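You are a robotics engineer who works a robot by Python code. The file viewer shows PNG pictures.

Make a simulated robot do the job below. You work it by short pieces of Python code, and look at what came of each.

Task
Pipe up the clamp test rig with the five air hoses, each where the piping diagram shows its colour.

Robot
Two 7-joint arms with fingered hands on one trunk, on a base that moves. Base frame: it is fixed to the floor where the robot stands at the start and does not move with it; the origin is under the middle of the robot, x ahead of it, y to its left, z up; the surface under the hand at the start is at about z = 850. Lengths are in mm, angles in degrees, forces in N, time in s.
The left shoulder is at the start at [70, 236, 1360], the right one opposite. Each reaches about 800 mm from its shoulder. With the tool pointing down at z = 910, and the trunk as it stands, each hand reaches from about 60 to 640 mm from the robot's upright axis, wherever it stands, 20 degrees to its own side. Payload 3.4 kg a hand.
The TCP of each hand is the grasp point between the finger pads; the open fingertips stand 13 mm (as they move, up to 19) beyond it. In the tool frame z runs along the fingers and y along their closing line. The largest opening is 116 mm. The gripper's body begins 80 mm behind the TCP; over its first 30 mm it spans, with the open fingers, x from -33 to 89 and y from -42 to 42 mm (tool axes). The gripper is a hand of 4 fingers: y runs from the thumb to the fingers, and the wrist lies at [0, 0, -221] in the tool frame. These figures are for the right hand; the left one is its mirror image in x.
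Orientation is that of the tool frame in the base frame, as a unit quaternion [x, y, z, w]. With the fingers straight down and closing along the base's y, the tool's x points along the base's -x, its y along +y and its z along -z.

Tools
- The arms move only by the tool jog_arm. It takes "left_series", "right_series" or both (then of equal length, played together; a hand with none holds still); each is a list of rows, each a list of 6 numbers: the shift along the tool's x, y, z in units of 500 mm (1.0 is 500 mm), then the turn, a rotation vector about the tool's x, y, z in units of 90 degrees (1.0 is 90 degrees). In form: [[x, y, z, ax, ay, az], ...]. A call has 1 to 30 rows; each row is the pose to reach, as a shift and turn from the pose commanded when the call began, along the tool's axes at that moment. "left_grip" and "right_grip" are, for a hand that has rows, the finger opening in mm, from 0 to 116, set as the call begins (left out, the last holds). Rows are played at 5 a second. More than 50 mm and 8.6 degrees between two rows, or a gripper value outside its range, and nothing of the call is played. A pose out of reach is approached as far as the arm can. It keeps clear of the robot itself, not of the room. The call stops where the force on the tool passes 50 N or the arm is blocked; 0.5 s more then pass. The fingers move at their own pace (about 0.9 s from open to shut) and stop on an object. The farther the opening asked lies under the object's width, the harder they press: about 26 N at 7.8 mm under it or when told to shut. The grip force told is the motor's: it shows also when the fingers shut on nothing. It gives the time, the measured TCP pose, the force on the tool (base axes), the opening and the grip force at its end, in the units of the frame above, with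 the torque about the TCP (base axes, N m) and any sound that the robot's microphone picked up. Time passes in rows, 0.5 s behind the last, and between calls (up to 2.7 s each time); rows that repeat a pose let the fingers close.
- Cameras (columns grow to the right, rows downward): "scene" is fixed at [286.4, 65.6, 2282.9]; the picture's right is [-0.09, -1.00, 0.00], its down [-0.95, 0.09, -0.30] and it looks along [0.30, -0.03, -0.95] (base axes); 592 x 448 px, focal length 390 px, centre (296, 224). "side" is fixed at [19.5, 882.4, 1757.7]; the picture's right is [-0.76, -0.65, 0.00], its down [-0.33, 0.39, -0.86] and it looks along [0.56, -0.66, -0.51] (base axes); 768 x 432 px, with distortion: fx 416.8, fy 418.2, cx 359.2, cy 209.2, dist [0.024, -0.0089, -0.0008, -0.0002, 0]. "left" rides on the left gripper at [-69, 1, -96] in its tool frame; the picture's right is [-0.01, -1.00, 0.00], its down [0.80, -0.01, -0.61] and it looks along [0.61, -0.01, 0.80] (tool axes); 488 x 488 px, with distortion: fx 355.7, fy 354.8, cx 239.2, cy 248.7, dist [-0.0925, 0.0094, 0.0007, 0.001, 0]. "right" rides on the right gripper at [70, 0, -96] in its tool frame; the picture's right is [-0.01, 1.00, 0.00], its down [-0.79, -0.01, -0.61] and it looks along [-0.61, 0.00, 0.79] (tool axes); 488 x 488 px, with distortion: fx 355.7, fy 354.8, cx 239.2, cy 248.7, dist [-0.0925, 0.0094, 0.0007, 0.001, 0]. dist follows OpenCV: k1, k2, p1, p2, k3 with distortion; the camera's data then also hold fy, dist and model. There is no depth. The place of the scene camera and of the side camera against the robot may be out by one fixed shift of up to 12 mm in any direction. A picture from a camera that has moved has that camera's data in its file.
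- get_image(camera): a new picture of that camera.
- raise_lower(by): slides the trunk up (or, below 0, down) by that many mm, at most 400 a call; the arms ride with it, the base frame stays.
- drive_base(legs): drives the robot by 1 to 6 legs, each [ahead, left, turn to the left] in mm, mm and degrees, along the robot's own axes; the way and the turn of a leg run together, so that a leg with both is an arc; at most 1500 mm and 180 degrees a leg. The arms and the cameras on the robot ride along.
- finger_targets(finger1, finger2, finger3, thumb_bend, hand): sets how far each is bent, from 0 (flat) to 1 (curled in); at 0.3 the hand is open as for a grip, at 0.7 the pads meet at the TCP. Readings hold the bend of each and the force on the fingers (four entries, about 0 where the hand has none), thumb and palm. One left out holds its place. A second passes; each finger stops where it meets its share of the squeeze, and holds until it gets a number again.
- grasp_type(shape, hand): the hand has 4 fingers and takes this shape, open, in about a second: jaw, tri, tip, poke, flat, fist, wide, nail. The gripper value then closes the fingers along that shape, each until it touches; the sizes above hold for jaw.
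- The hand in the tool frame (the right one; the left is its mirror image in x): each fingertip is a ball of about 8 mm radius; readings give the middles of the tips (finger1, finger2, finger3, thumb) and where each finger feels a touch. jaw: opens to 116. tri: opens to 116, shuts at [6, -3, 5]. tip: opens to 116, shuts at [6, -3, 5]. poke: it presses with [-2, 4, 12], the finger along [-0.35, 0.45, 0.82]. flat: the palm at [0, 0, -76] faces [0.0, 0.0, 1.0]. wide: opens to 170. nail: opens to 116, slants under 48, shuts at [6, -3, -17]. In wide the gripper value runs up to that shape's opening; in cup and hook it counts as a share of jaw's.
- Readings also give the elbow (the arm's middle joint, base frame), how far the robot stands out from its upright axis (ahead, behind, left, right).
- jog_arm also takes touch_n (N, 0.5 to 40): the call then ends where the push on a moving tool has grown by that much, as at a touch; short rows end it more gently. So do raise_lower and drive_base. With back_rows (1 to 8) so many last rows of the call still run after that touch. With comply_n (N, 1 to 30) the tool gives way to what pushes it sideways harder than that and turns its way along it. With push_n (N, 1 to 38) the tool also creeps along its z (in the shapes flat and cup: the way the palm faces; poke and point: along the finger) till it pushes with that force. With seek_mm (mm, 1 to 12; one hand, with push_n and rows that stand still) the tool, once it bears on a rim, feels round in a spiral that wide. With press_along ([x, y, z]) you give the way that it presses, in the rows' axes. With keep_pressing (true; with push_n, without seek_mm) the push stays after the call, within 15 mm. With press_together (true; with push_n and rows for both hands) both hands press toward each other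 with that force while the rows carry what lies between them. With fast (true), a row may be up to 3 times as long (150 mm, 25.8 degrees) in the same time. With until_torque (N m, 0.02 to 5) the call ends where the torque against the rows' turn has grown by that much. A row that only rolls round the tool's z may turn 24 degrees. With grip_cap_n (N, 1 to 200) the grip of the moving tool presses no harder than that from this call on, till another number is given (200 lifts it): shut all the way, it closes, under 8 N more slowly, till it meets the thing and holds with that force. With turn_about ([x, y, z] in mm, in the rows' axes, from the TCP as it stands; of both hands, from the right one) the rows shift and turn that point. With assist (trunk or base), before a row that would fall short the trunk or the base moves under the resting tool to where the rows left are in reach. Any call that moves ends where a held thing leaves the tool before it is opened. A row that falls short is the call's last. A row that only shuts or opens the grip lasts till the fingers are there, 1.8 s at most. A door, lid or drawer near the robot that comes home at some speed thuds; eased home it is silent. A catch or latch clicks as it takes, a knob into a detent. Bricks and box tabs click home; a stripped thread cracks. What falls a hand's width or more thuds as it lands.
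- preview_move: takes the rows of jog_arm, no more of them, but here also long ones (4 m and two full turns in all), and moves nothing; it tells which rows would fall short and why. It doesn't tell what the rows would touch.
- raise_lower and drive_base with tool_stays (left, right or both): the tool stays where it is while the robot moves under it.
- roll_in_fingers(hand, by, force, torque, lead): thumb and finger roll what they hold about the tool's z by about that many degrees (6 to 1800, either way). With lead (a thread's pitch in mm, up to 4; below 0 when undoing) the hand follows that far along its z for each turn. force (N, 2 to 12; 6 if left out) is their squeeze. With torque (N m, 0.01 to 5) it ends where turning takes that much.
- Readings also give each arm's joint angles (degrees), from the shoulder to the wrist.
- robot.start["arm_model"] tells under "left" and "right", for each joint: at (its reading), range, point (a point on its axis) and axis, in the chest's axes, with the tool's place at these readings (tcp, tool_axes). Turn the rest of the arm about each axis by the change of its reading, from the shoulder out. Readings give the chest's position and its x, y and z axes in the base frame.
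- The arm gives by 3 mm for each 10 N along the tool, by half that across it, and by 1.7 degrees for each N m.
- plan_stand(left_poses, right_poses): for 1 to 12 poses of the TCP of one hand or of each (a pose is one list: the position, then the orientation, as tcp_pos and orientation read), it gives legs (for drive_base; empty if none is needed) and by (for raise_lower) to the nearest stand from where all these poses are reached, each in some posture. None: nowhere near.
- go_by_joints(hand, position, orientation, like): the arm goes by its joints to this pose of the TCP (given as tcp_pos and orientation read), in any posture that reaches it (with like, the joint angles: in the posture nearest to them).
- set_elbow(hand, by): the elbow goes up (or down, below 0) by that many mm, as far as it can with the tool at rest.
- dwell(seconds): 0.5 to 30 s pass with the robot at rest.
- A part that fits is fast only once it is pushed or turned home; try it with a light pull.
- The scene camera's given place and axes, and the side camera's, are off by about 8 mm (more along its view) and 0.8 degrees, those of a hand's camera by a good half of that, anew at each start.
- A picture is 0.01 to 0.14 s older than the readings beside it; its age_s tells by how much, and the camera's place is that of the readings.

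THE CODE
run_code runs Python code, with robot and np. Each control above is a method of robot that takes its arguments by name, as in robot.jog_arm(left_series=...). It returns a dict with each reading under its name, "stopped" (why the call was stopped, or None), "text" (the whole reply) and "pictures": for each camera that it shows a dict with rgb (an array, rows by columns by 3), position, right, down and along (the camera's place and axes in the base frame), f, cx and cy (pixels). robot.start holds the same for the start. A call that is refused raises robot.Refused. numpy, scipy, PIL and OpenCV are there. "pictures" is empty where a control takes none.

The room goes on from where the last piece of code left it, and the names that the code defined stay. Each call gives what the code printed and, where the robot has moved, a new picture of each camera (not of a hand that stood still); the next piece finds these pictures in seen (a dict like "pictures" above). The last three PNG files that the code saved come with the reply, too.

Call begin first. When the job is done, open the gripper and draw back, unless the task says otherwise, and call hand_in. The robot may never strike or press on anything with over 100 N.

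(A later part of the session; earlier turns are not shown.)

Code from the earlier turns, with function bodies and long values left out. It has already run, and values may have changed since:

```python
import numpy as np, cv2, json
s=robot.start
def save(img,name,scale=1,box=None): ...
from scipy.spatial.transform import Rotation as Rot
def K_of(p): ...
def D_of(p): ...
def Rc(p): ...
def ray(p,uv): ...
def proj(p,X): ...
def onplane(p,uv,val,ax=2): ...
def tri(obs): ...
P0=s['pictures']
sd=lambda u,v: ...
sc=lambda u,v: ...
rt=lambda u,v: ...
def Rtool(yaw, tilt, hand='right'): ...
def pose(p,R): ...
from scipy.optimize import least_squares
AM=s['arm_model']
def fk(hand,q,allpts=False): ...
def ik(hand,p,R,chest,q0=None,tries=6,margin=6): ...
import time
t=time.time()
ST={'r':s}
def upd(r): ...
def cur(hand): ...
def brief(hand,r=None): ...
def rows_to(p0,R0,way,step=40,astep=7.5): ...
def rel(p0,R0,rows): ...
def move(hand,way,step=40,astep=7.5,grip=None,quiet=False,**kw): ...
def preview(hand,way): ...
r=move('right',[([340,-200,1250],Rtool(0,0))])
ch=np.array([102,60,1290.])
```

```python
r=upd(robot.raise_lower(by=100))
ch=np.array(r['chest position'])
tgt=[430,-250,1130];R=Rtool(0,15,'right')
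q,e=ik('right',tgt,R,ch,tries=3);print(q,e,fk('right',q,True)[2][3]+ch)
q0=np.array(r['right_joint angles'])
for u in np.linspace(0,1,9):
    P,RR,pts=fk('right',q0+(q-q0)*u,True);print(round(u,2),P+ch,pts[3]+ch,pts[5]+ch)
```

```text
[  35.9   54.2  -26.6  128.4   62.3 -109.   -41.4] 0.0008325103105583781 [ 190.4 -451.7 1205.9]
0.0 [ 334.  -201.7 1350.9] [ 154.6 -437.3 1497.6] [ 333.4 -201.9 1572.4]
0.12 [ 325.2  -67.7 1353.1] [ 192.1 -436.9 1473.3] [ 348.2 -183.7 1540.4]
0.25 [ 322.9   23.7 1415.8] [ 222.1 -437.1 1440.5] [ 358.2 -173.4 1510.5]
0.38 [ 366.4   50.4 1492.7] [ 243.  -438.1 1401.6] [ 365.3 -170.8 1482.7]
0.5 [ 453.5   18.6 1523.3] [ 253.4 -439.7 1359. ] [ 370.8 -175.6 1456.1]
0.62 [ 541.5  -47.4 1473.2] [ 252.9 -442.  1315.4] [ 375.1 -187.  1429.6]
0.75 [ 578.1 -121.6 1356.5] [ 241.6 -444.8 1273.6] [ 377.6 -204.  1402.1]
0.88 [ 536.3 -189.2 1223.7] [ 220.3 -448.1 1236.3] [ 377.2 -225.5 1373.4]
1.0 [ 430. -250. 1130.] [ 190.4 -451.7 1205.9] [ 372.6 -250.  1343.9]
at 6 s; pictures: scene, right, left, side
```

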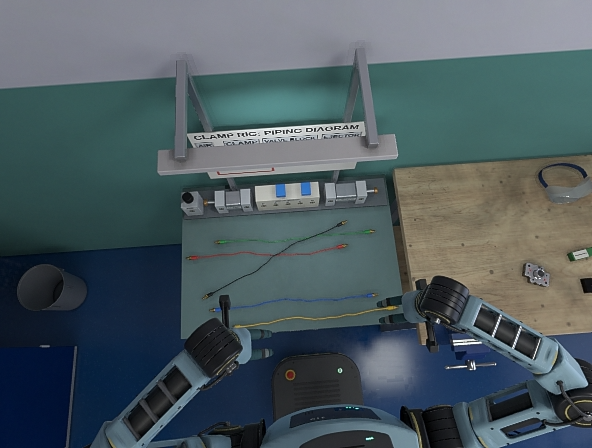

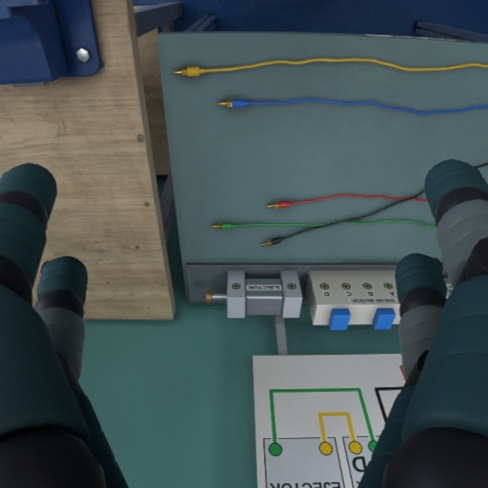

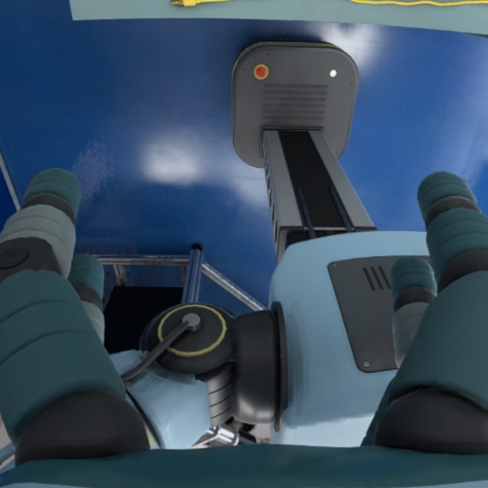

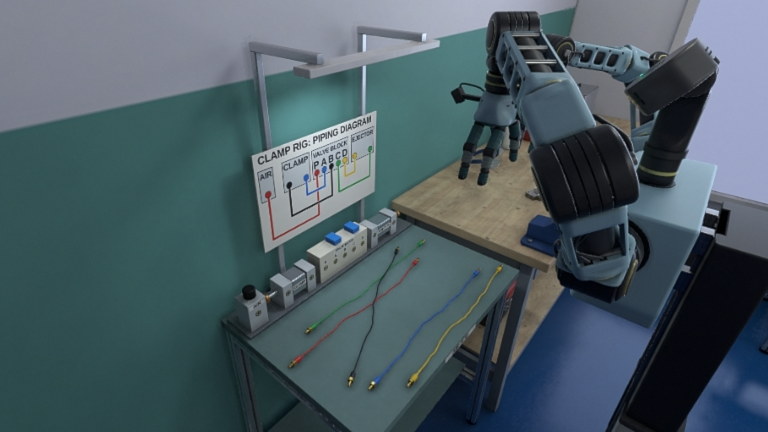

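```python
r=upd(robot.raise_lower(by=-50))
p,R=cur('left');move('left',[([330,330,1330],R)])
ch=np.array(ST['r']['chest position'])
def by_joints(hand,qt):
    ch=np.array(ST['r']['chest position']);P,RR=fk(hand,qt)
    r=upd(robot.go_by_joints(hand=hand,position=[float(x) for x in P+ch],orientation=[float(x) for x in Rot.from_matrix(RR).as_quat()],like=[float(x) for x in qt]))
    brief(hand,r);print('   q',r[hand+'_joint angles'],'want',qt);return r
q0=np.array(ST['r']['right_joint angles']);qR=np.array([35.9,54.2,-26.6,120,62.3,-100,-41.4])
for u in (.2,.4,.6,.8,1):
    try:
        r=by_joints('right',q0+(qR-q0)*u)
        if r['stopped']:break
    except robot.Refused as e: print('refused',e);break
q0=np.array(ST['r']['left_joint angles']);print(q0)
for u in np.linspace(0,1,9):
    P,RR,pts=fk('left',q0+(qR-q0)*u,True);print(round(u,2),P+ch,pts[3]+ch,pts[5]+ch)
```

```text
left t 9.8 p [332.1, 331.6, 1329.7] F [-0.3, 0.0, -0.1] T [-0.01, -0.01, -0.01] w 116.0 g 0.2 stop None {}
   err [ 2.1  1.6 -0.3] 0.0 q [6.8, 122.7, 27.5, 107.4, -46.2, 107.9, -59.0]
right t 11.2 p [325.8, -9.8, 1340.2] F [0.6, -0.4, -0.8] T [0.0, 0.02, 0.01] w 116.0 g 0.1 stop None {}
   q [132.0, 52.7, -97.9, 116.2, -24.0, 60.4, 110.6] want [132.9  52.3 -99.9 115.6 -22.8  60.2 109. ]
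right t 12.7 p [395.3, 41.2, 1460.2] F [0.2, 0.0, 0.0] T [0.03, 0.0, -0.01] w 116.0 g 0.0 stop None {}
   q [108.0, 52.9, -80.1, 117.3, -4.2, 20.0, 73.9] want [108.7  52.8 -81.6 116.7  -1.5  20.1  71.4]
right t 14.1 p [547.3, -45.6, 1448.9] F [-0.2, -0.4, -0.3] T [-0.01, 0.02, -0.01] w 116.0 g 0.0 stop None {}
   q [99.1, 56.5, -79.4, 118.3, 2.7, -18.2, 58.0] want [ 84.4  53.2 -63.2 117.8  19.7 -19.9  33.8]
right t 15.6 p [605.1, -166.3, 1258.0] F [0.1, -0.3, -0.1] T [-0.01, 0.0, 0.02] w 116.0 g 0.0 stop None {}
   q [70.7, 59.0, -57.6, 119.7, 42.1, -55.2, 2.8] want [ 60.2  53.7 -44.9 118.9  41.  -60.   -3.8]
right t 17.2 p [472.8, -256.8, 1073.1] F [-0.2, -0.3, -0.6] T [-0.01, 0.0, 0.01] w 116.0 g 0.0 stop None {}
   q [36.0, 55.4, -26.6, 120.5, 63.4, -99.3, -41.0] want [  35.9   54.2  -26.6  120.    62.3 -100.   -41.4]
[  7.3 123.1  26.6 107.5 -45.9 107.5 -59.4]
0.0 [ 327.9  331.8 1330.7] [  73.3  458.4 1441.6] [ 327.7  332.  1552.1]
0.12 [ 380.6  254.9 1337.9] [  71.7  481.2 1404.6] [ 333.2  373.7 1518.6]
0.25 [ 432.3  216.2 1399.8] [  75.1  497.6 1365.1] [ 341.4  402.  1478.8]
0.38 [ 487.7  242.5 1463. ] [  83.8  507.3 1324.3] [ 352.3  415.6 1435.8]
0.5 [ 546.4  311.8 1470. ] [  97.5  509.8 1284.1] [ 365.5  413.8 1393.2]
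0.62 [ 594.9  370.3 1398.1] [ 115.9  505.2 1245.9] [ 379.6  397.1 1354.1]
0.75 [ 608.4  373.9 1272.7] [ 138.   493.6 1211.2] [ 392.5  366.9 1321.3]
0.88 [ 565.7  321.9 1147.7] [ 162.9  475.3 1181.1] [ 401.9  325.4 1296.6]
1.0 [ 470.9  256.6 1070.3] [ 189.4  450.8 1156.7] [ 405.4  275.2 1281. ]
at 17 s; pictures: scene, right, left, side
```

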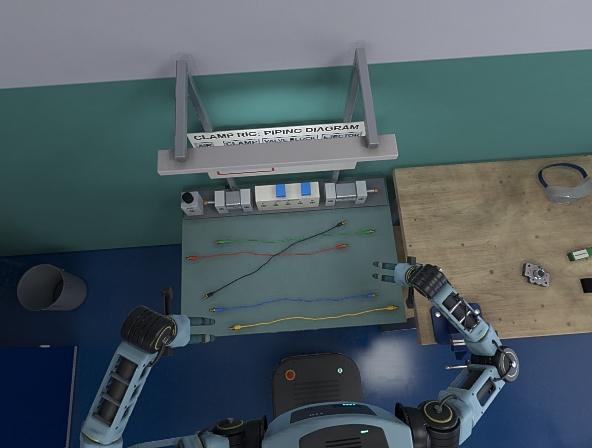

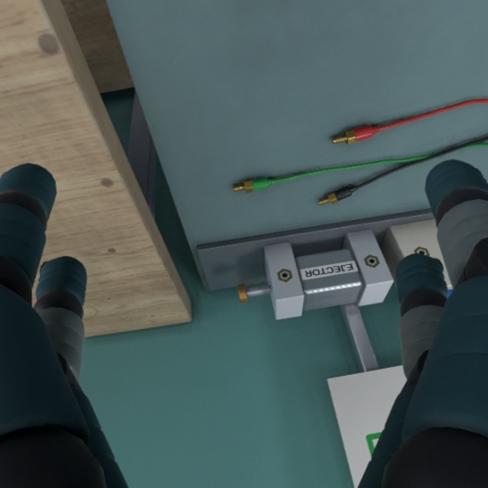

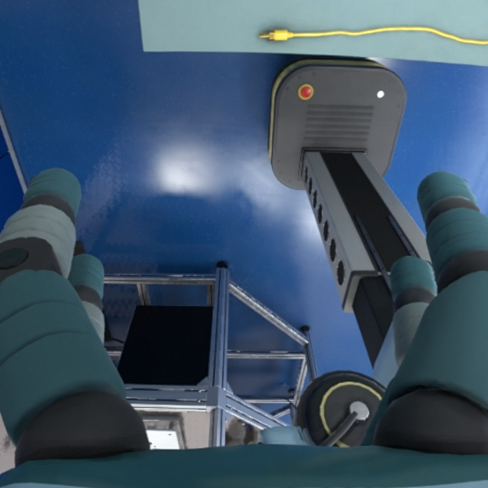

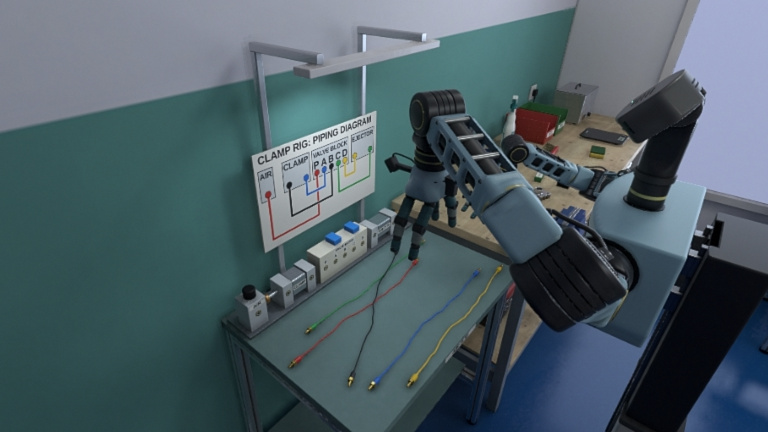

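```python
for u in (.2,.4,.6,.8,1):
    try:
        r=by_joints('left',q0+(qR-q0)*u)
        if r['stopped']:break
    except robot.Refused as e: print('refused',e);break
for h in('left','right'):
    r=upd(robot.grasp_type(shape='tip',hand=h));print(r[h+'_fingertips'],r[h+'_width'],r[h+'_bend'])
r=upd(robot.jog_arm(left_series=[[0]*6]*3,right_series=[[0]*6]*3,left_grip=30,right_grip=30))
for h in('left','right'):print(r[h+'_fingertips'],r[h+'_width'],r[h+'_bend'])
```

```text
left t 18.7 p [412.1, 222.5, 1371.8] F [-0.2, -0.8, 0.2] T [-0.01, 0.02, 0.01] w 116.1 g 0.0 stop None {}
   q [15.8, 110.9, 12.9, 110.6, -22.5, 65.4, -56.9] want [ 13.  109.3  16.  110.  -24.3  66.  -55.8]
refused it found no way there; nothing moved
[[-18.5, 66.0, 4.9], [19.2, 65.1, 5.5], [18.4, -66.8, 5.1], [-19.1, -66.0, 5.2]] 116.1 [0.3, 0.3, 0.3, 0.3]
[[19.1, 65.8, 4.7], [-19.2, 66.1, 5.9], [-18.5, -66.2, 4.7], [18.9, -65.9, 5.0]] 116.0 [0.3, 0.3, 0.3, 0.3]
[[-19.0, 23.2, 3.8], [19.1, 23.2, 4.0], [18.6, -22.7, 4.6], [-19.6, -22.9, 4.3]] 31.3 [0.6, 0.6, 0.6, 0.59]
[[19.7, 23.1, 3.4], [-18.5, 23.0, 4.1], [-19.0, -23.2, 4.4], [19.2, -23.5, 4.2]] 31.2 [0.6, 0.6, 0.6, 0.59]
at 23 s; pictures: scene, right, left, side
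```

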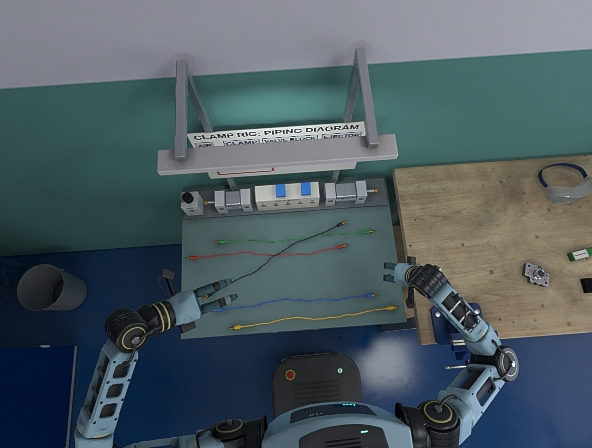

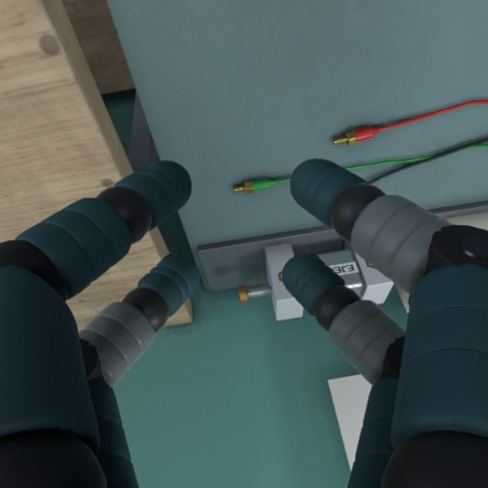

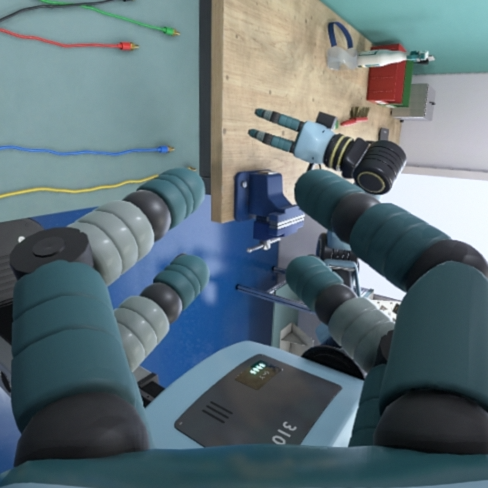

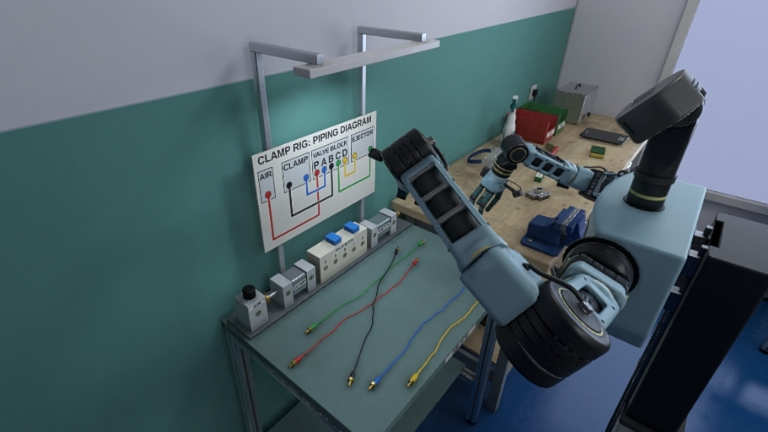

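```python
done=False
for u in (.3,.45,.6,.7,.85,1):
    try:
        r=by_joints('left',q0+(qR-q0)*u)
        if r['stopped']:break
    except robot.Refused as e: print(u,'refused',e)
```

```text
left t 23.8 p [456.6, 219.3, 1427.8] F [0.5, 0.5, 0.3] T [-0.01, 0.02, 0.05] w 31.3 g 0.0 stop None {}
   q [19.8, 109.4, 3.1, 111.4, -2.4, 44.8, -62.6] want [ 15.9 102.4  10.6 111.2 -13.4  45.2 -54. ]
0.45 refused it found no way there; nothing moved
0.6 refused it found no way there; nothing moved
left t 25.7 p [610.8, 379.9, 1325.6] F [0.9, 0.7, -0.9] T [-0.01, -0.02, 0.01] w 31.3 g 0.1 stop None {}
   q [-7.4, 103.6, 10.8, 116.8, 11.3, -28.4, -3.4] want [ 27.3  74.9 -10.6 116.2  29.8 -37.8 -46.8]
left t 27.5 p [580.9, 334.6, 1169.3] F [-0.3, -0.5, 0.1] T [0.03, 0.0, 0.01] w 31.3 g 0.1 stop None {}
   q [31.6, 65.5, -18.8, 118.9, 46.3, -68.6, -43.1] want [ 31.6  64.5 -18.6 118.1  46.1 -68.9 -44.1]
left t 28.8 p [472.5, 256.7, 1071.7] F [0.1, 0.8, 0.0] T [0.02, -0.01, 0.0] w 31.3 g 0.0 stop None {}
   q [36.6, 55.1, -27.3, 120.7, 62.8, -99.6, -40.7] want [  35.9   54.2  -26.6  120.    62.3 -100.   -41.4]
at 29 s; pictures: scene, left, side
```

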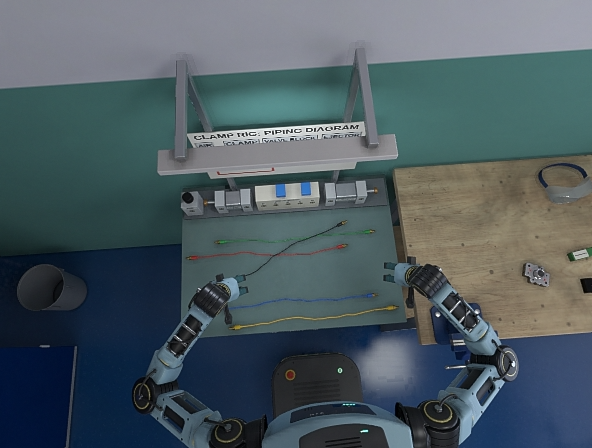

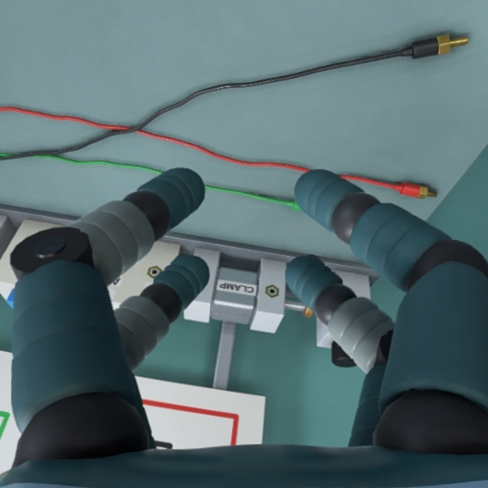

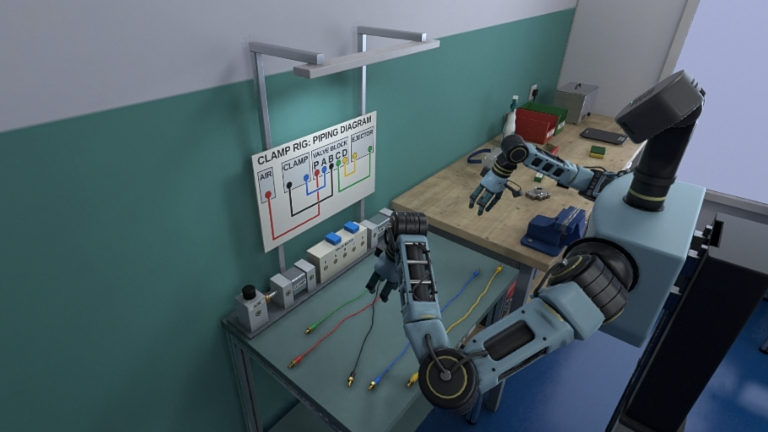

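```python
def pic(cam):
    r=robot.get_image(camera=cam);upd(r);return r['pictures'][cam]
r=move('left',[([300,430,1000],Rtool(-35,-5,'left'))],grip=116)
im1=pic('left')
r=move('left',[([260,470,930],Rtool(-35,-5,'left'))])
im2=pic('left')
save(np.hstack([im1['rgb'],im2['rgb']]),'a.png',1.5)
```

```text
left t 30.9 p [299.6, 429.5, 1001.0] F [0.0, 0.1, -0.2] T [0.01, 0.05, 0.03] w 115.8 g 0.0 stop None {}
   err [-0.4 -0.5  1. ] 0.5 q [12.9, 116.6, -38.7, 126.9, 97.9, -60.8, -102.1]
left t 32.0 p [260.7, 469.6, 927.7] F [0.5, 0.5, -0.2] T [-0.03, -0.02, 0.03] w 115.8 g 0.1 stop None {}
   err [ 0.7 -0.4 -2.3] 0.4 q [9.0, 114.8, -52.6, 122.5, 89.5, -47.0, -105.9]
at 32 s; pictures: scene, left, side, a.png
```

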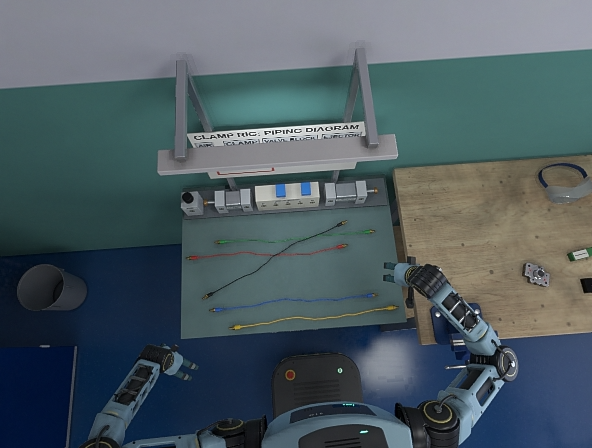

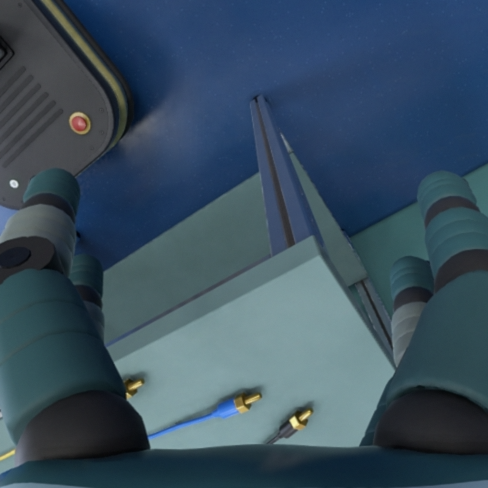

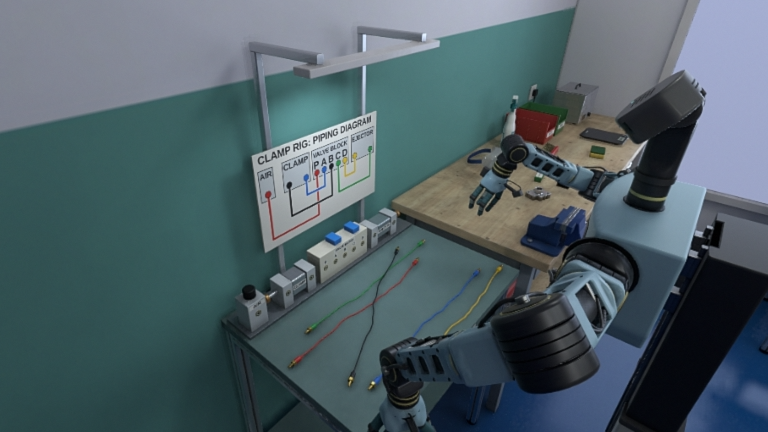

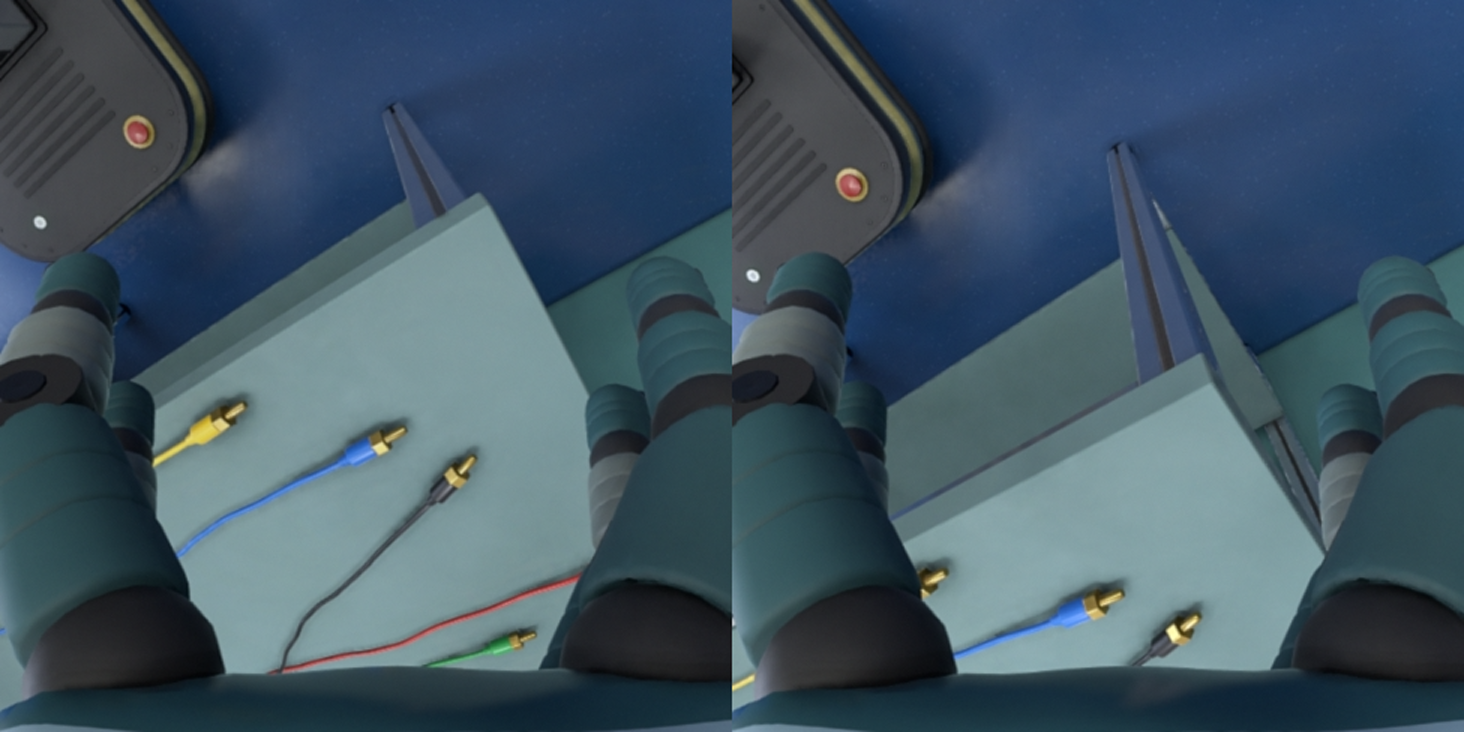

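```python
a=lambda u,v:(im1,(u/1.5,v/1.5));b=lambda u,v:(im2,((u-732)/1.5,v/1.5))
for z in (200,250,300,350,400):
    print(z,onplane(*a(400,203),z),onplane(*a(160,362),z),onplane(*b(1118,260),z),onplane(*b(895,400),z),onplane(*b(1153,200),z),onplane(P0['side'],(467,363),z),onplane(P0['side'],(421,430),z))
print('leg',onplane(*a(393,106),0),onplane(*b(1120,146),0))
print('estop',tri([a(138,132),b(852,184),(P0['left'],(260,70))]))
for z in (100,200,250):print('base front',z,onplane(*a(130,228),z),onplane(*a(180,182),z),onplane(*a(205,75),z))
print('corner',tri([a(491,204),b(1209,377)]))
print('blue tip',tri([a(406,429),b(1124,593)]),'black tip',tri([a(474,456),b(1198,615)]))
save(im2,'a.png',6,(170,370,340,450));save(im1,'b.png',5,(110,250,340,350))
```

```text
200 [477.8 385.9 200. ] [ 473.8 -178.4  200. ] [483.8 365.9 200. ] [ 472.  -139.6  200. ] [433.  464.1 200. ] [ 470.8 -407.5  200. ] [458.6  -8.5 200. ]
250 [465.2 390.2 250. ] [ 461.4 -142.8  250. ] [467.3 374.2 250. ] [ 456.2 -100.8  250. ] [419.6 466.5 250. ] [ 456.3 -366.1  250. ] [444.6  20.1 250. ]
300 [452.5 394.6 300. ] [ 448.9 -107.2  300. ] [450.8 382.6 300. ] [440.3 -62.1 300. ] [406.1 468.9 300. ] [ 441.9 -324.7  300. ] [430.5  48.7 300. ]
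350 [439.9 398.9 350. ] [436.5 -71.6 350. ] [434.2 390.9 350. ] [424.5 -23.3 350. ] [392.6 471.3 350. ] [ 427.4 -283.3  350. ] [416.4  77.3 350. ]
400 [427.2 403.3 400. ] [424.1 -36.  400. ] [417.7 399.2 400. ] [408.7  15.5 400. ] [379.2 473.7 400. ] [ 412.9 -241.9  400. ] [402.3 105.9 400. ]
leg [363.9 456.4   0. ] [368.4 457.    0. ]
estop (array([140.5, 121.2, 248.4]), [5.8, 6.4, 12.2])
base front 100 [245.4 -78.7 100. ] [238.7  63.6 100. ] [130.  222.9 100. ]
base front 200 [245.8 -24.5 200. ] [239.7 103.5 200. ] [141.9 247.  200. ]
base front 250 [246.    2.5 250. ] [240.3 123.5 250. ] [147.8 259.  250. ]
corner (array([340.5, 476.8, 837.8]), [2.0, 2.0])
blue tip (array([427.6, 374.3, 852.4]), [0.6, 0.6]) black tip (array([468.3, 398.1, 853.5]), [0.9, 0.9])
at 32 s; pictures: a.png, b.png
```

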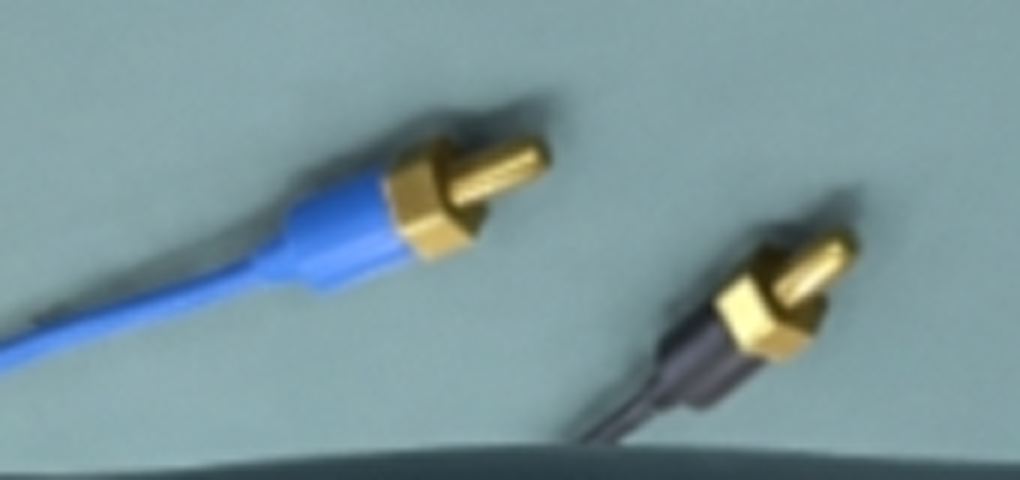

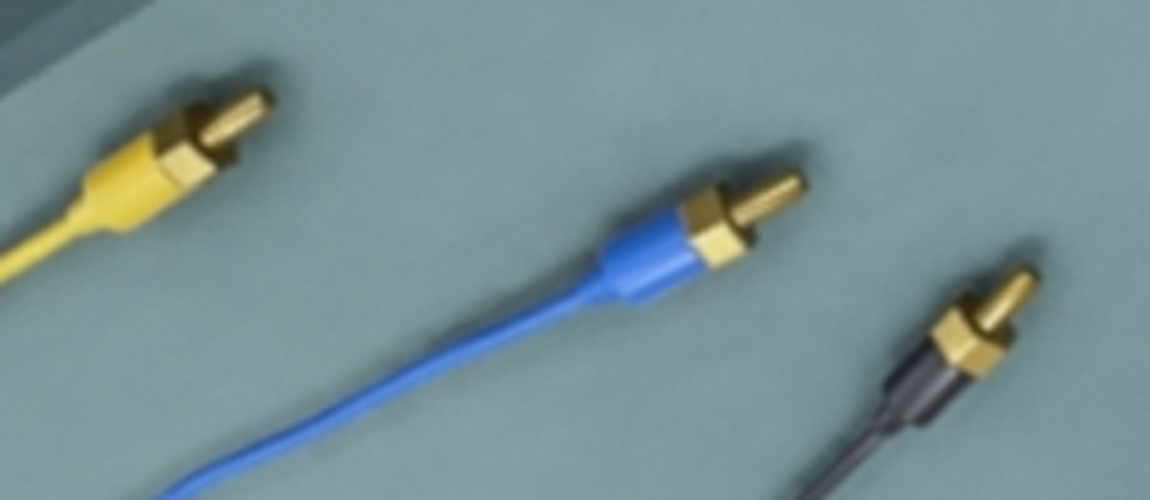

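```python
move('left',[([300,430,1020],Rtool(-20,5,'left')),([450,280,1050],Rtool(0,10,'left'))])
move('right',[([450,-250,1060],Rtool(0,10))],grip=116)
r=upd(robot.drive_base(legs=[[0,55,0],[150,0,0]]));print(r['text'])
```

```text
left t 34.4 p [448.2, 279.1, 1052.6] F [-0.4, -0.9, -0.6] T [0.02, -0.01, 0.01] w 115.8 g 0.0 stop None {}
   err [-1.8 -0.9  2.6] 0.5 q [-35.5, 126.5, 24.6, 120.2, 100.2, -55.6, -41.0]
right t 35.3 p [450.5, -248.8, 1059.7] F [0.4, -0.3, -0.3] T [-0.01, 0.01, 0.0] w 115.8 g 0.0 stop None {}
   err [ 0.5  1.2 -0.3] 0.5 q [44.1, 55.2, -37.6, 120.5, 65.4, -105.3, -42.1]
clock: 37.8
left_tcp_pos: [600.1, 332.1, 1051.6]
left_orientation: [0.996, 0.0, 0.088, -0.001]
left_wrist_force: [0.5, -0.3, -0.5]
left_torque: [0.0, 0.01, 0.03]
left_width: 115.8
left_gripper_force: 0.1
left_shape: tip
left_bend: [0.3, 0.3, 0.3, 0.27]
left_finger forces: [0.0, 0.1, 0.0, 0.0, 0.0, 0.0]
left_fingertips: [[-19.1, 65.4, 5.0], [18.8, 66.3, 4.9], [18.9, -65.6, 4.6], [-19.2, -66.1, 4.5]]
left_joint angles: [-35.7, 126.7, 24.6, 119.9, 100.4, -55.3, -41.2]
left_elbow: [339.9, 500.8, 1404.3]
right_tcp_pos: [599.8, -196.1, 1057.9]
right_orientation: [0.002, 0.996, -0.002, 0.089]
right_wrist_force: [-0.8, 0.1, -0.3]
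right_torque: [0.01, -0.02, -0.02]
right_width: 115.8
right_gripper_force: 0.1
right_shape: tip
right_bend: [0.3, 0.3, 0.3, 0.29]
right_finger forces: [0.1, 0.0, 0.1, 0.0, 0.0, 0.0]
right_fingertips: [[19.8, 66.0, 4.7], [-18.4, 66.2, 5.0], [-19.3, -65.7, 4.4], [18.5, -65.5, 5.0]]
right_joint angles: [44.2, 55.1, -37.6, 120.3, 65.5, -105.3, -42.1]
right_elbow: [353.2, -397.0, 1171.4]
trunk travel left (down, up): [-785.0, 155.0]
robot x, y, heading: [148.5, 56.4, -0.3]
stands out: [481.0, 263.0, 526.0, 527.0]
chest position: [153.2, 52.6, 1277.4]
chest axes: [[1.0, -0.0015, -0.004], [0.0015, 1.0, 0.0001], [0.004, -0.0001, 1.0]]
at 38 s; pictures: scene, right, left, side
```

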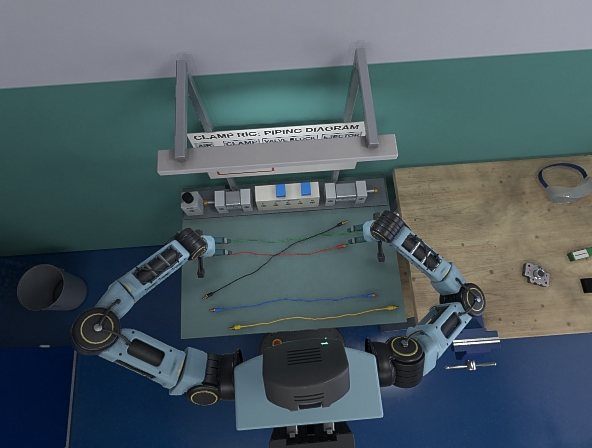

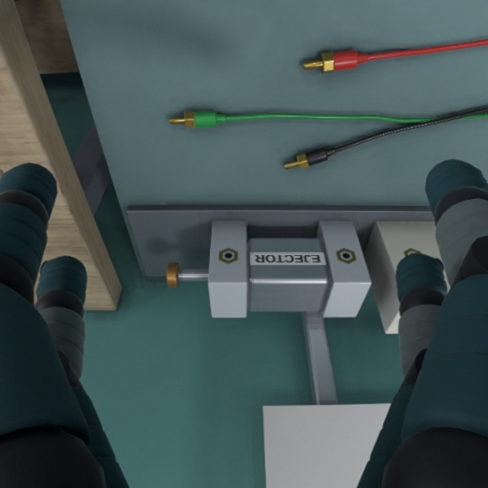

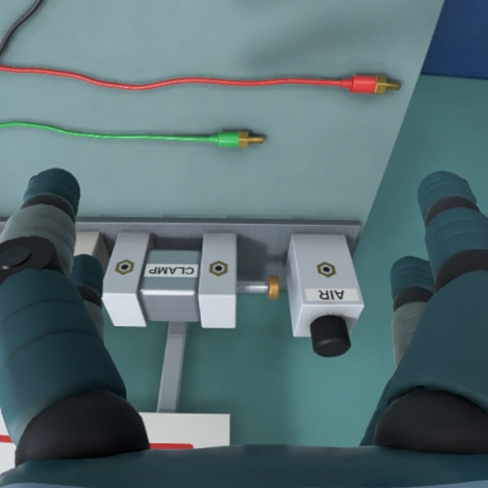

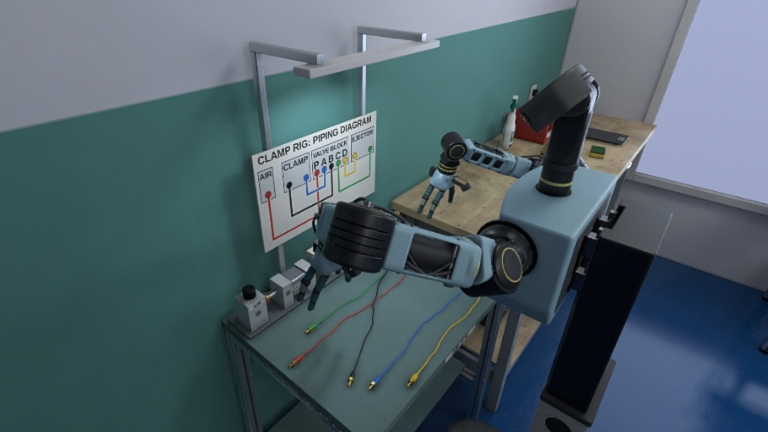

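```python
r=upd(robot.set_elbow(hand='left',by=-220));print(r['left_joint angles'],r['left_elbow'])
def Rt(yaw,tilt,roll,hand):
    # roll about the plug axis (x before yaw); +roll leans the wrist to the right (-y)
    return Rot.from_euler('z',yaw,degrees=True).as_matrix()@Rot.from_euler('x',roll,degrees=True).as_matrix()@Rtool(0,tilt,hand)
CAL={'left':[],'right':[]}
def calposes(hand):
    sg=1 if hand=='left' else -1;Y=lambda d:55+sg*d
    return [([690,Y(250),960],0,15,0),([690,Y(180),940],0,30,0),([680,Y(250),960],-sg*30,10,0),([680,Y(180),980],sg*25,10,0),
            ([700,Y(160),960],0,10,-sg*25),([700,Y(230),970],0,15,sg*20),([690,Y(70),950],-sg*10,25,-sg*10),([690,Y(10),960],-sg*20,20,-sg*25),([620,Y(120),1000],-sg*10,20,0),([720,Y(200),1010],0,-5,0)]
for hand in ('right','left'):
    for p,yaw,tilt,roll in calposes(hand):
        r=move(hand,[(p,Rt(yaw,tilt,roll,hand))],quiet=True)
        if r['stopped']: print('STOP',r['stopped']);break
        upd(robot.dwell(seconds=0.5))
        im=pic(hand);im['tcp']=cur(hand);CAL[hand].append(im)
        print(hand,cur(hand)[0]-p,ST['r'][hand+'_joint angles'])
    sg=1 if hand=='left' else -1
    move(hand,[([600,55+sg*260,1050],Rtool(0,10,hand))],quiet=True)
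for hand,n in (('right','a.png'),('left','b.png')):
    ims=[i['rgb'] for i in CAL[hand]]
    save(np.vstack([np.hstack(ims[:5]),np.hstack(ims[5:10])]),n,0.7)
```

```text
[-65.6, 110.9, 61.1, 119.9, 86.4, -74.2, -39.8] [334.6, 534.7, 1320.8]
right [-0.8 -2.7  0.4] [42.8, 44.8, -46.4, 97.3, 50.0, -87.1, -53.3]
right [-0.4  2.  -2. ] [36.3, 40.4, -52.4, 106.5, 29.4, -77.7, -38.8]
right [ 0.8 -0.9  1. ] [47.6, 46.7, -50.2, 93.0, 61.9, -86.8, -85.5]
right [-1.1 -0.3  0.5] [49.3, 31.0, -50.0, 93.9, 45.9, -101.7, -21.8]
right [0.2 0.2 0.6] [40.8, 35.8, -39.6, 87.2, 66.9, -79.4, -58.2]
right [ 1.5  0.3 -0.2] [53.7, 33.4, -60.8, 91.8, 35.2, -100.9, -48.1]
right [ 3.4 -2.5 -0.1] [42.6, 28.4, -54.4, 98.0, 40.6, -76.4, -45.0]
right [-1.5  2.7 -1. ] [44.8, 21.2, -50.8, 86.4, 58.6, -72.6, -60.8]
right [-1.  -1.4 -0.4] [45.0, 38.3, -54.7, 118.1, 44.7, -95.3, -39.4]
right [0.6 2.  1.9] [65.3, 22.7, -52.1, 62.7, 58.9, -106.3, -61.0]
left [-0.2 -3.   0.8] [-67.2, 138.6, 39.9, 97.8, 90.3, -44.9, -36.1]
left [-1.5 19.6  4.5] [-66.8, 146.2, 34.6, 105.9, 63.4, -37.2, -3.5]
left [1.9 0.  0.9] [-66.3, 138.2, 38.3, 93.2, 107.1, -45.2, -81.1]
left [ 0.  20.8 -4.4] [-66.2, 146.9, 42.1, 95.6, 99.6, -50.7, -27.0]
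left [-4.7  5.6  3.2] [-66.1, 146.0, 33.9, 90.9, 135.0, -29.7, -64.5]
left [ -3.7 -41.3  -2.4] [-65.5, 146.8, 37.7, 93.2, 109.4, -38.9, -43.6]
left [  4.1 113.9  16.9] [-65.3, 147.2, 37.6, 93.8, 108.7, -38.2, -42.8]
left [  3.4 170.    8.6] [-65.1, 147.2, 37.7, 94.5, 108.4, -37.5, -42.5]
left [-0.9  1.  -2.7] [-61.9, 146.7, 45.6, 118.1, 76.2, -48.3, -12.5]
left [-53.9 -40.7  -5.6] [-65.9, 146.6, 49.5, 98.7, 100.2, -56.0, -37.7]
at 80 s; pictures: scene, right, left, side, a.png, b.png
```

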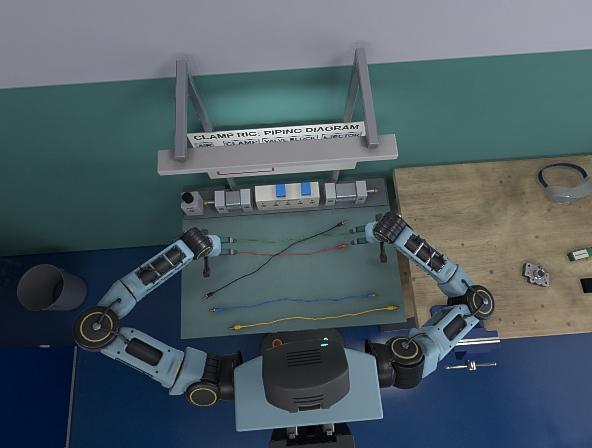

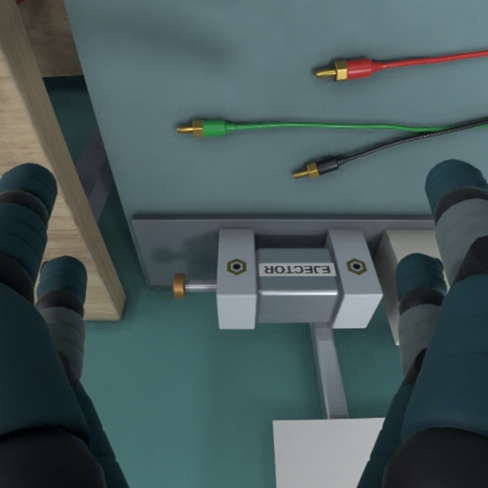

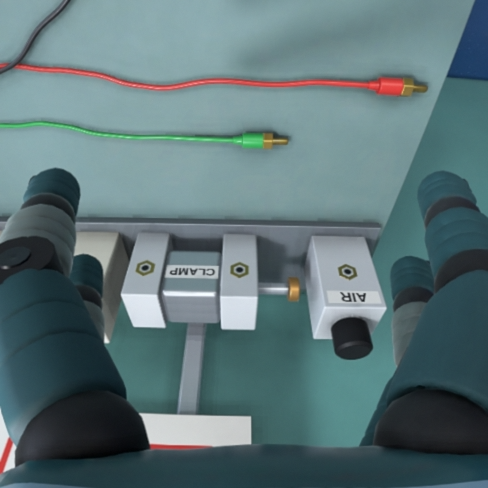

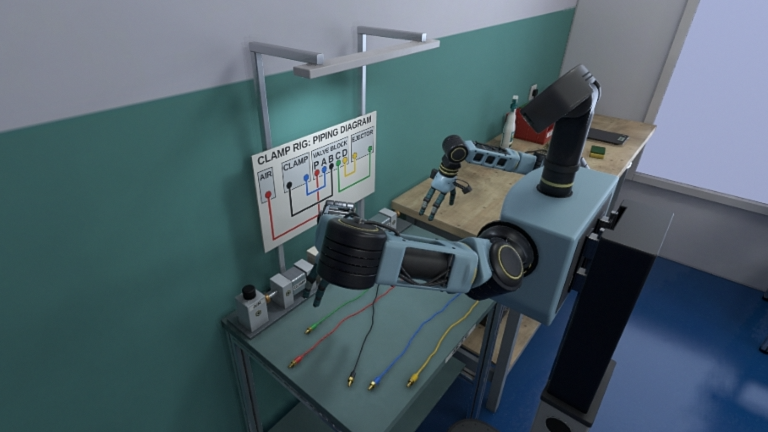

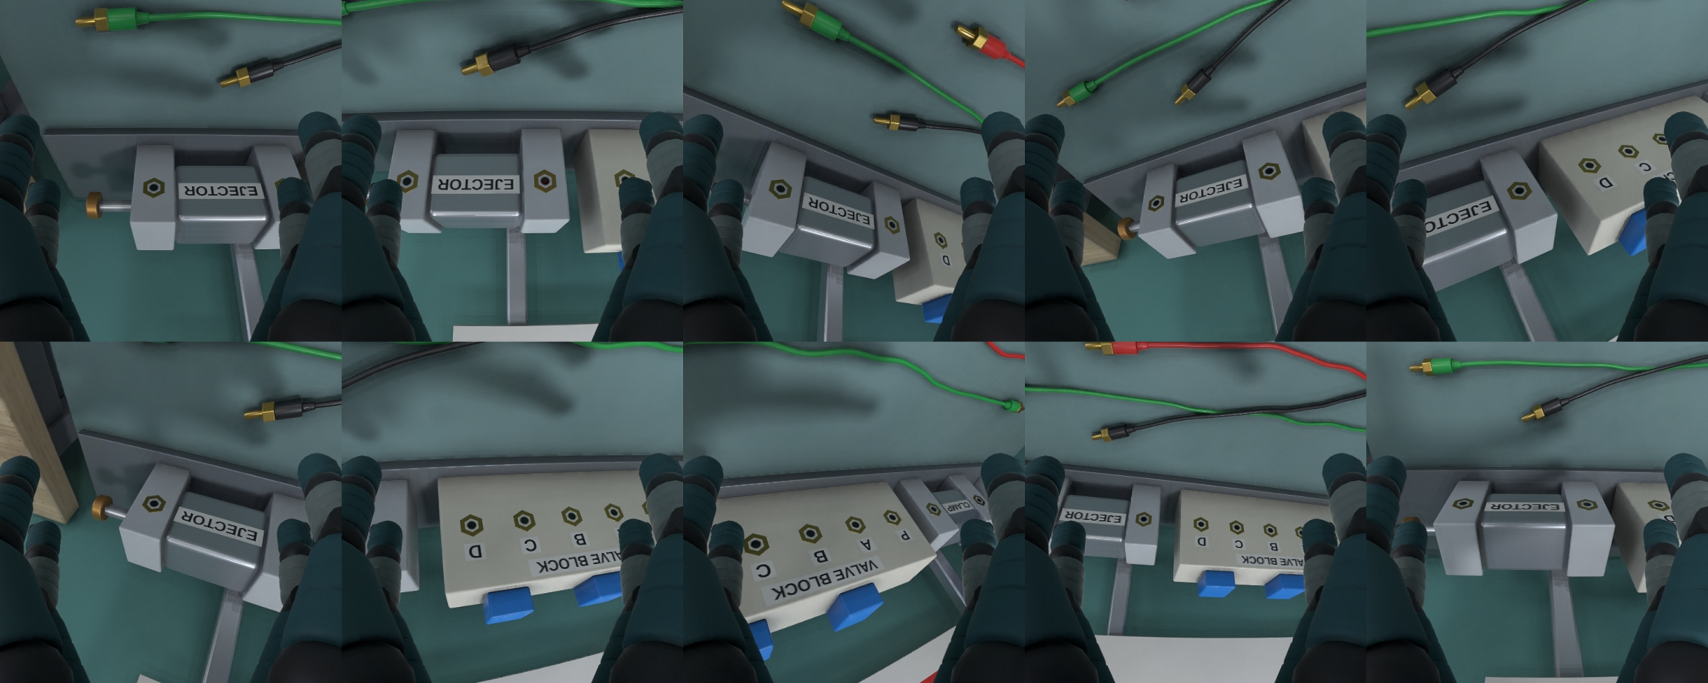

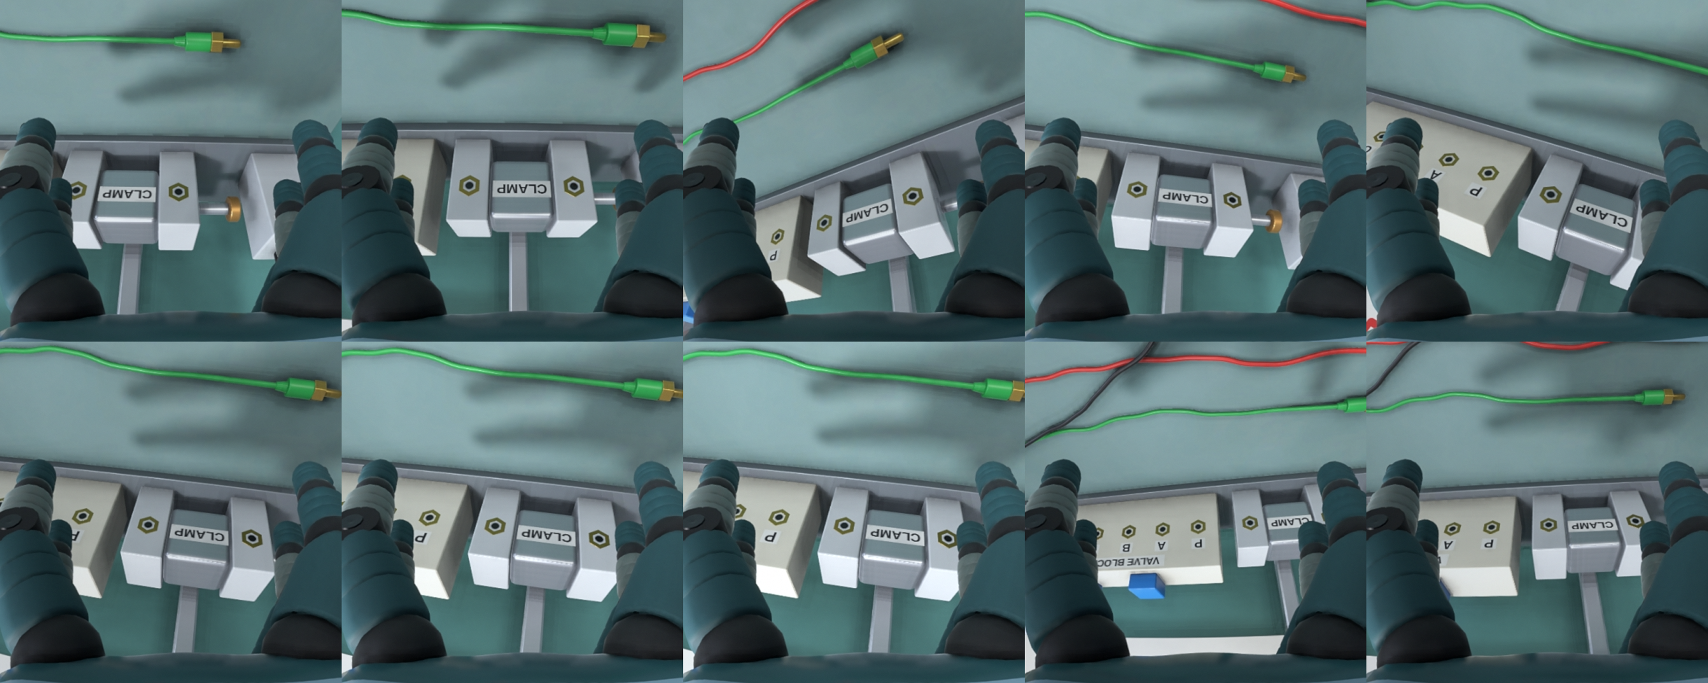

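```python
ch=np.array(ST['r']['chest position']);q0=np.array(ST['r']['left_joint angles']);print(q0,cur('left')[0])
qT=np.array([44.2,55.1,-37.6,120.3,65.5,-100,-42.1])
qM=np.array([-10,90,8,120,95,-75,-55.])
for a_,b_ in ((q0,qT),):
  for u in np.linspace(0,1,9):
    P,RR,pts=fk('left',a_+(b_-a_)*u,True);print(round(u,2),P+ch,RR[:,2].round(2),pts[3]+ch,pts[5]+ch)
```

```text
[-45.  122.8  36.4 119.5  96.  -61.  -38. ] [ 599.1  315.2 1050.3]
0.0 [ 597.7  313.8 1051.8] [ 0.2 -0.  -1. ] [ 349.6  509.8 1377.2] [ 558.7  315.8 1269.7]
0.12 [ 597.   380.1 1067.7] [ 0.2  0.1 -1. ] [ 309.   533.  1367.9] [ 550.4  366.8 1283.8]
0.25 [ 586.6  424.9 1072.2] [ 0.2  0.1 -1. ] [ 275.8  549.8 1344.9] [ 538.3  405.8 1287.4]
0.38 [ 575.6  446.2 1066.2] [ 0.2  0.1 -1. ] [ 254.2  559.8 1311.6] [ 528.2  429.6 1281.8]
0.5 [ 570.4  444.6 1054.5] [ 0.2  0.  -1. ] [ 247.2  562.6 1273. ] [ 524.6  436.2 1271. ]
0.62 [ 573.5  422.9 1043.9] [ 0.2 -0.  -1. ] [ 255.8  558.1 1234.6] [ 528.8  425.1 1260.7]
0.75 [ 583.6  385.9 1040.1] [ 0.2 -0.1 -1. ] [ 278.7  546.5 1202. ] [ 538.9  397.3 1256.6]
0.88 [ 597.2  338.9 1046.6] [ 0.2 -0.1 -1. ] [ 313.   528.1 1180. ] [ 550.1  355.1 1262.4]
1.0 [ 610.   287.5 1064.2] [ 0.2 -0.1 -1. ] [ 354.2  503.6 1172. ] [ 556.3  301.7 1278.5]
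at 80 s; pictures: none, as the robot has not moved
```

```python
for u in (.33,.66,1):
    try:
        r=by_joints('left',q0+(qT-q0)*u)
        if r['stopped']:break
    except robot.Refused as e: print(u,'refused',e)
if ST['r']['left_joint angles'][1]<80:
    hand='left';CAL['left']=CAL['left'][:5]
    for p,yaw,tilt,roll in calposes(hand)+[([690,390,960],0,15,0)]:
        r=move(hand,[(p,Rt(yaw,tilt,roll,hand))],quiet=True)
        if r['stopped']: print('STOP',r['stopped']);break
        upd(robot.dwell(seconds=0.5))
        im=pic(hand);im['tcp']=cur(hand);CAL[hand].append(im)
        print(hand,cur(hand)[0]-p,ST['r'][hand+'_joint angles'])
    move(hand,[([600,315,1050],Rtool(0,10,hand))],quiet=True)
save(CAL['right'][6],'a.png',5,(140,200,420,380))
```

```text
left t 81.1 p [580.5, 441.4, 1068.7] F [0.0, -0.5, -0.3] T [0.01, -0.01, 0.0] w 115.8 g 0.1 stop None {}
   q [-13.5, 98.4, 11.3, 120.4, 84.9, -75.5, -39.6] want [-15.6 100.5  12.  119.8  85.9 -73.9 -39.4]
left t 82.4 p [577.1, 414.8, 1041.9] F [-0.9, -0.2, -0.7] T [0.01, 0.04, 0.05] w 115.8 g 0.0 stop None {}
   q [12.6, 78.7, -11.6, 120.4, 75.8, -86.0, -40.6] want [ 13.9  78.1 -12.4 120.   75.9 -86.7 -40.7]
left t 83.9 p [606.9, 287.8, 1066.7] F [-0.5, 0.6, -0.5] T [0.0, -0.02, 0.01] w 115.8 g 0.1 stop None {}
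   q [44.0, 55.6, -37.0, 121.4, 65.9, -100.5, -41.3] want [  44.2   55.1  -37.6  120.3   65.5 -100.   -42.1]
left [ 1.   0.  -2.1] [43.3, 45.3, -47.0, 97.2, 50.7, -86.5, -53.3]
left [ 1.6 -0.6  2.7] [37.1, 41.5, -52.6, 106.8, 30.4, -77.5, -38.7]
left [ 0.8 -0.1 -1.6] [47.6, 47.7, -50.5, 93.4, 62.5, -86.0, -85.1]
left [-1.7  0.8  0.2] [49.7, 32.0, -50.3, 94.2, 47.1, -101.9, -22.0]
left [ 0.4 -0.4  0.8] [41.0, 36.7, -40.1, 87.6, 67.5, -79.1, -57.8]
left [-0.2 -0.3  1.1] [53.7, 34.6, -61.0, 93.1, 35.8, -100.7, -47.5]
left [-1.6  1.9  0.1] [43.9, 30.0, -56.0, 99.2, 41.8, -76.1, -44.1]
left [ 0.6 -1.5 -0.9] [46.1, 22.4, -51.8, 86.0, 60.9, -71.9, -60.7]
left [2.2 0.5 0.4] [47.1, 39.0, -56.3, 117.7, 45.7, -95.1, -38.3]
left [ 1.8 -0.2  0.4] [65.5, 24.2, -53.3, 64.1, 60.5, -105.4, -60.4]
left [-2.5  0.9 -1.8] [41.6, 56.4, -44.8, 94.7, 59.0, -80.5, -62.6]
at 108 s; pictures: scene, side, a.png
```

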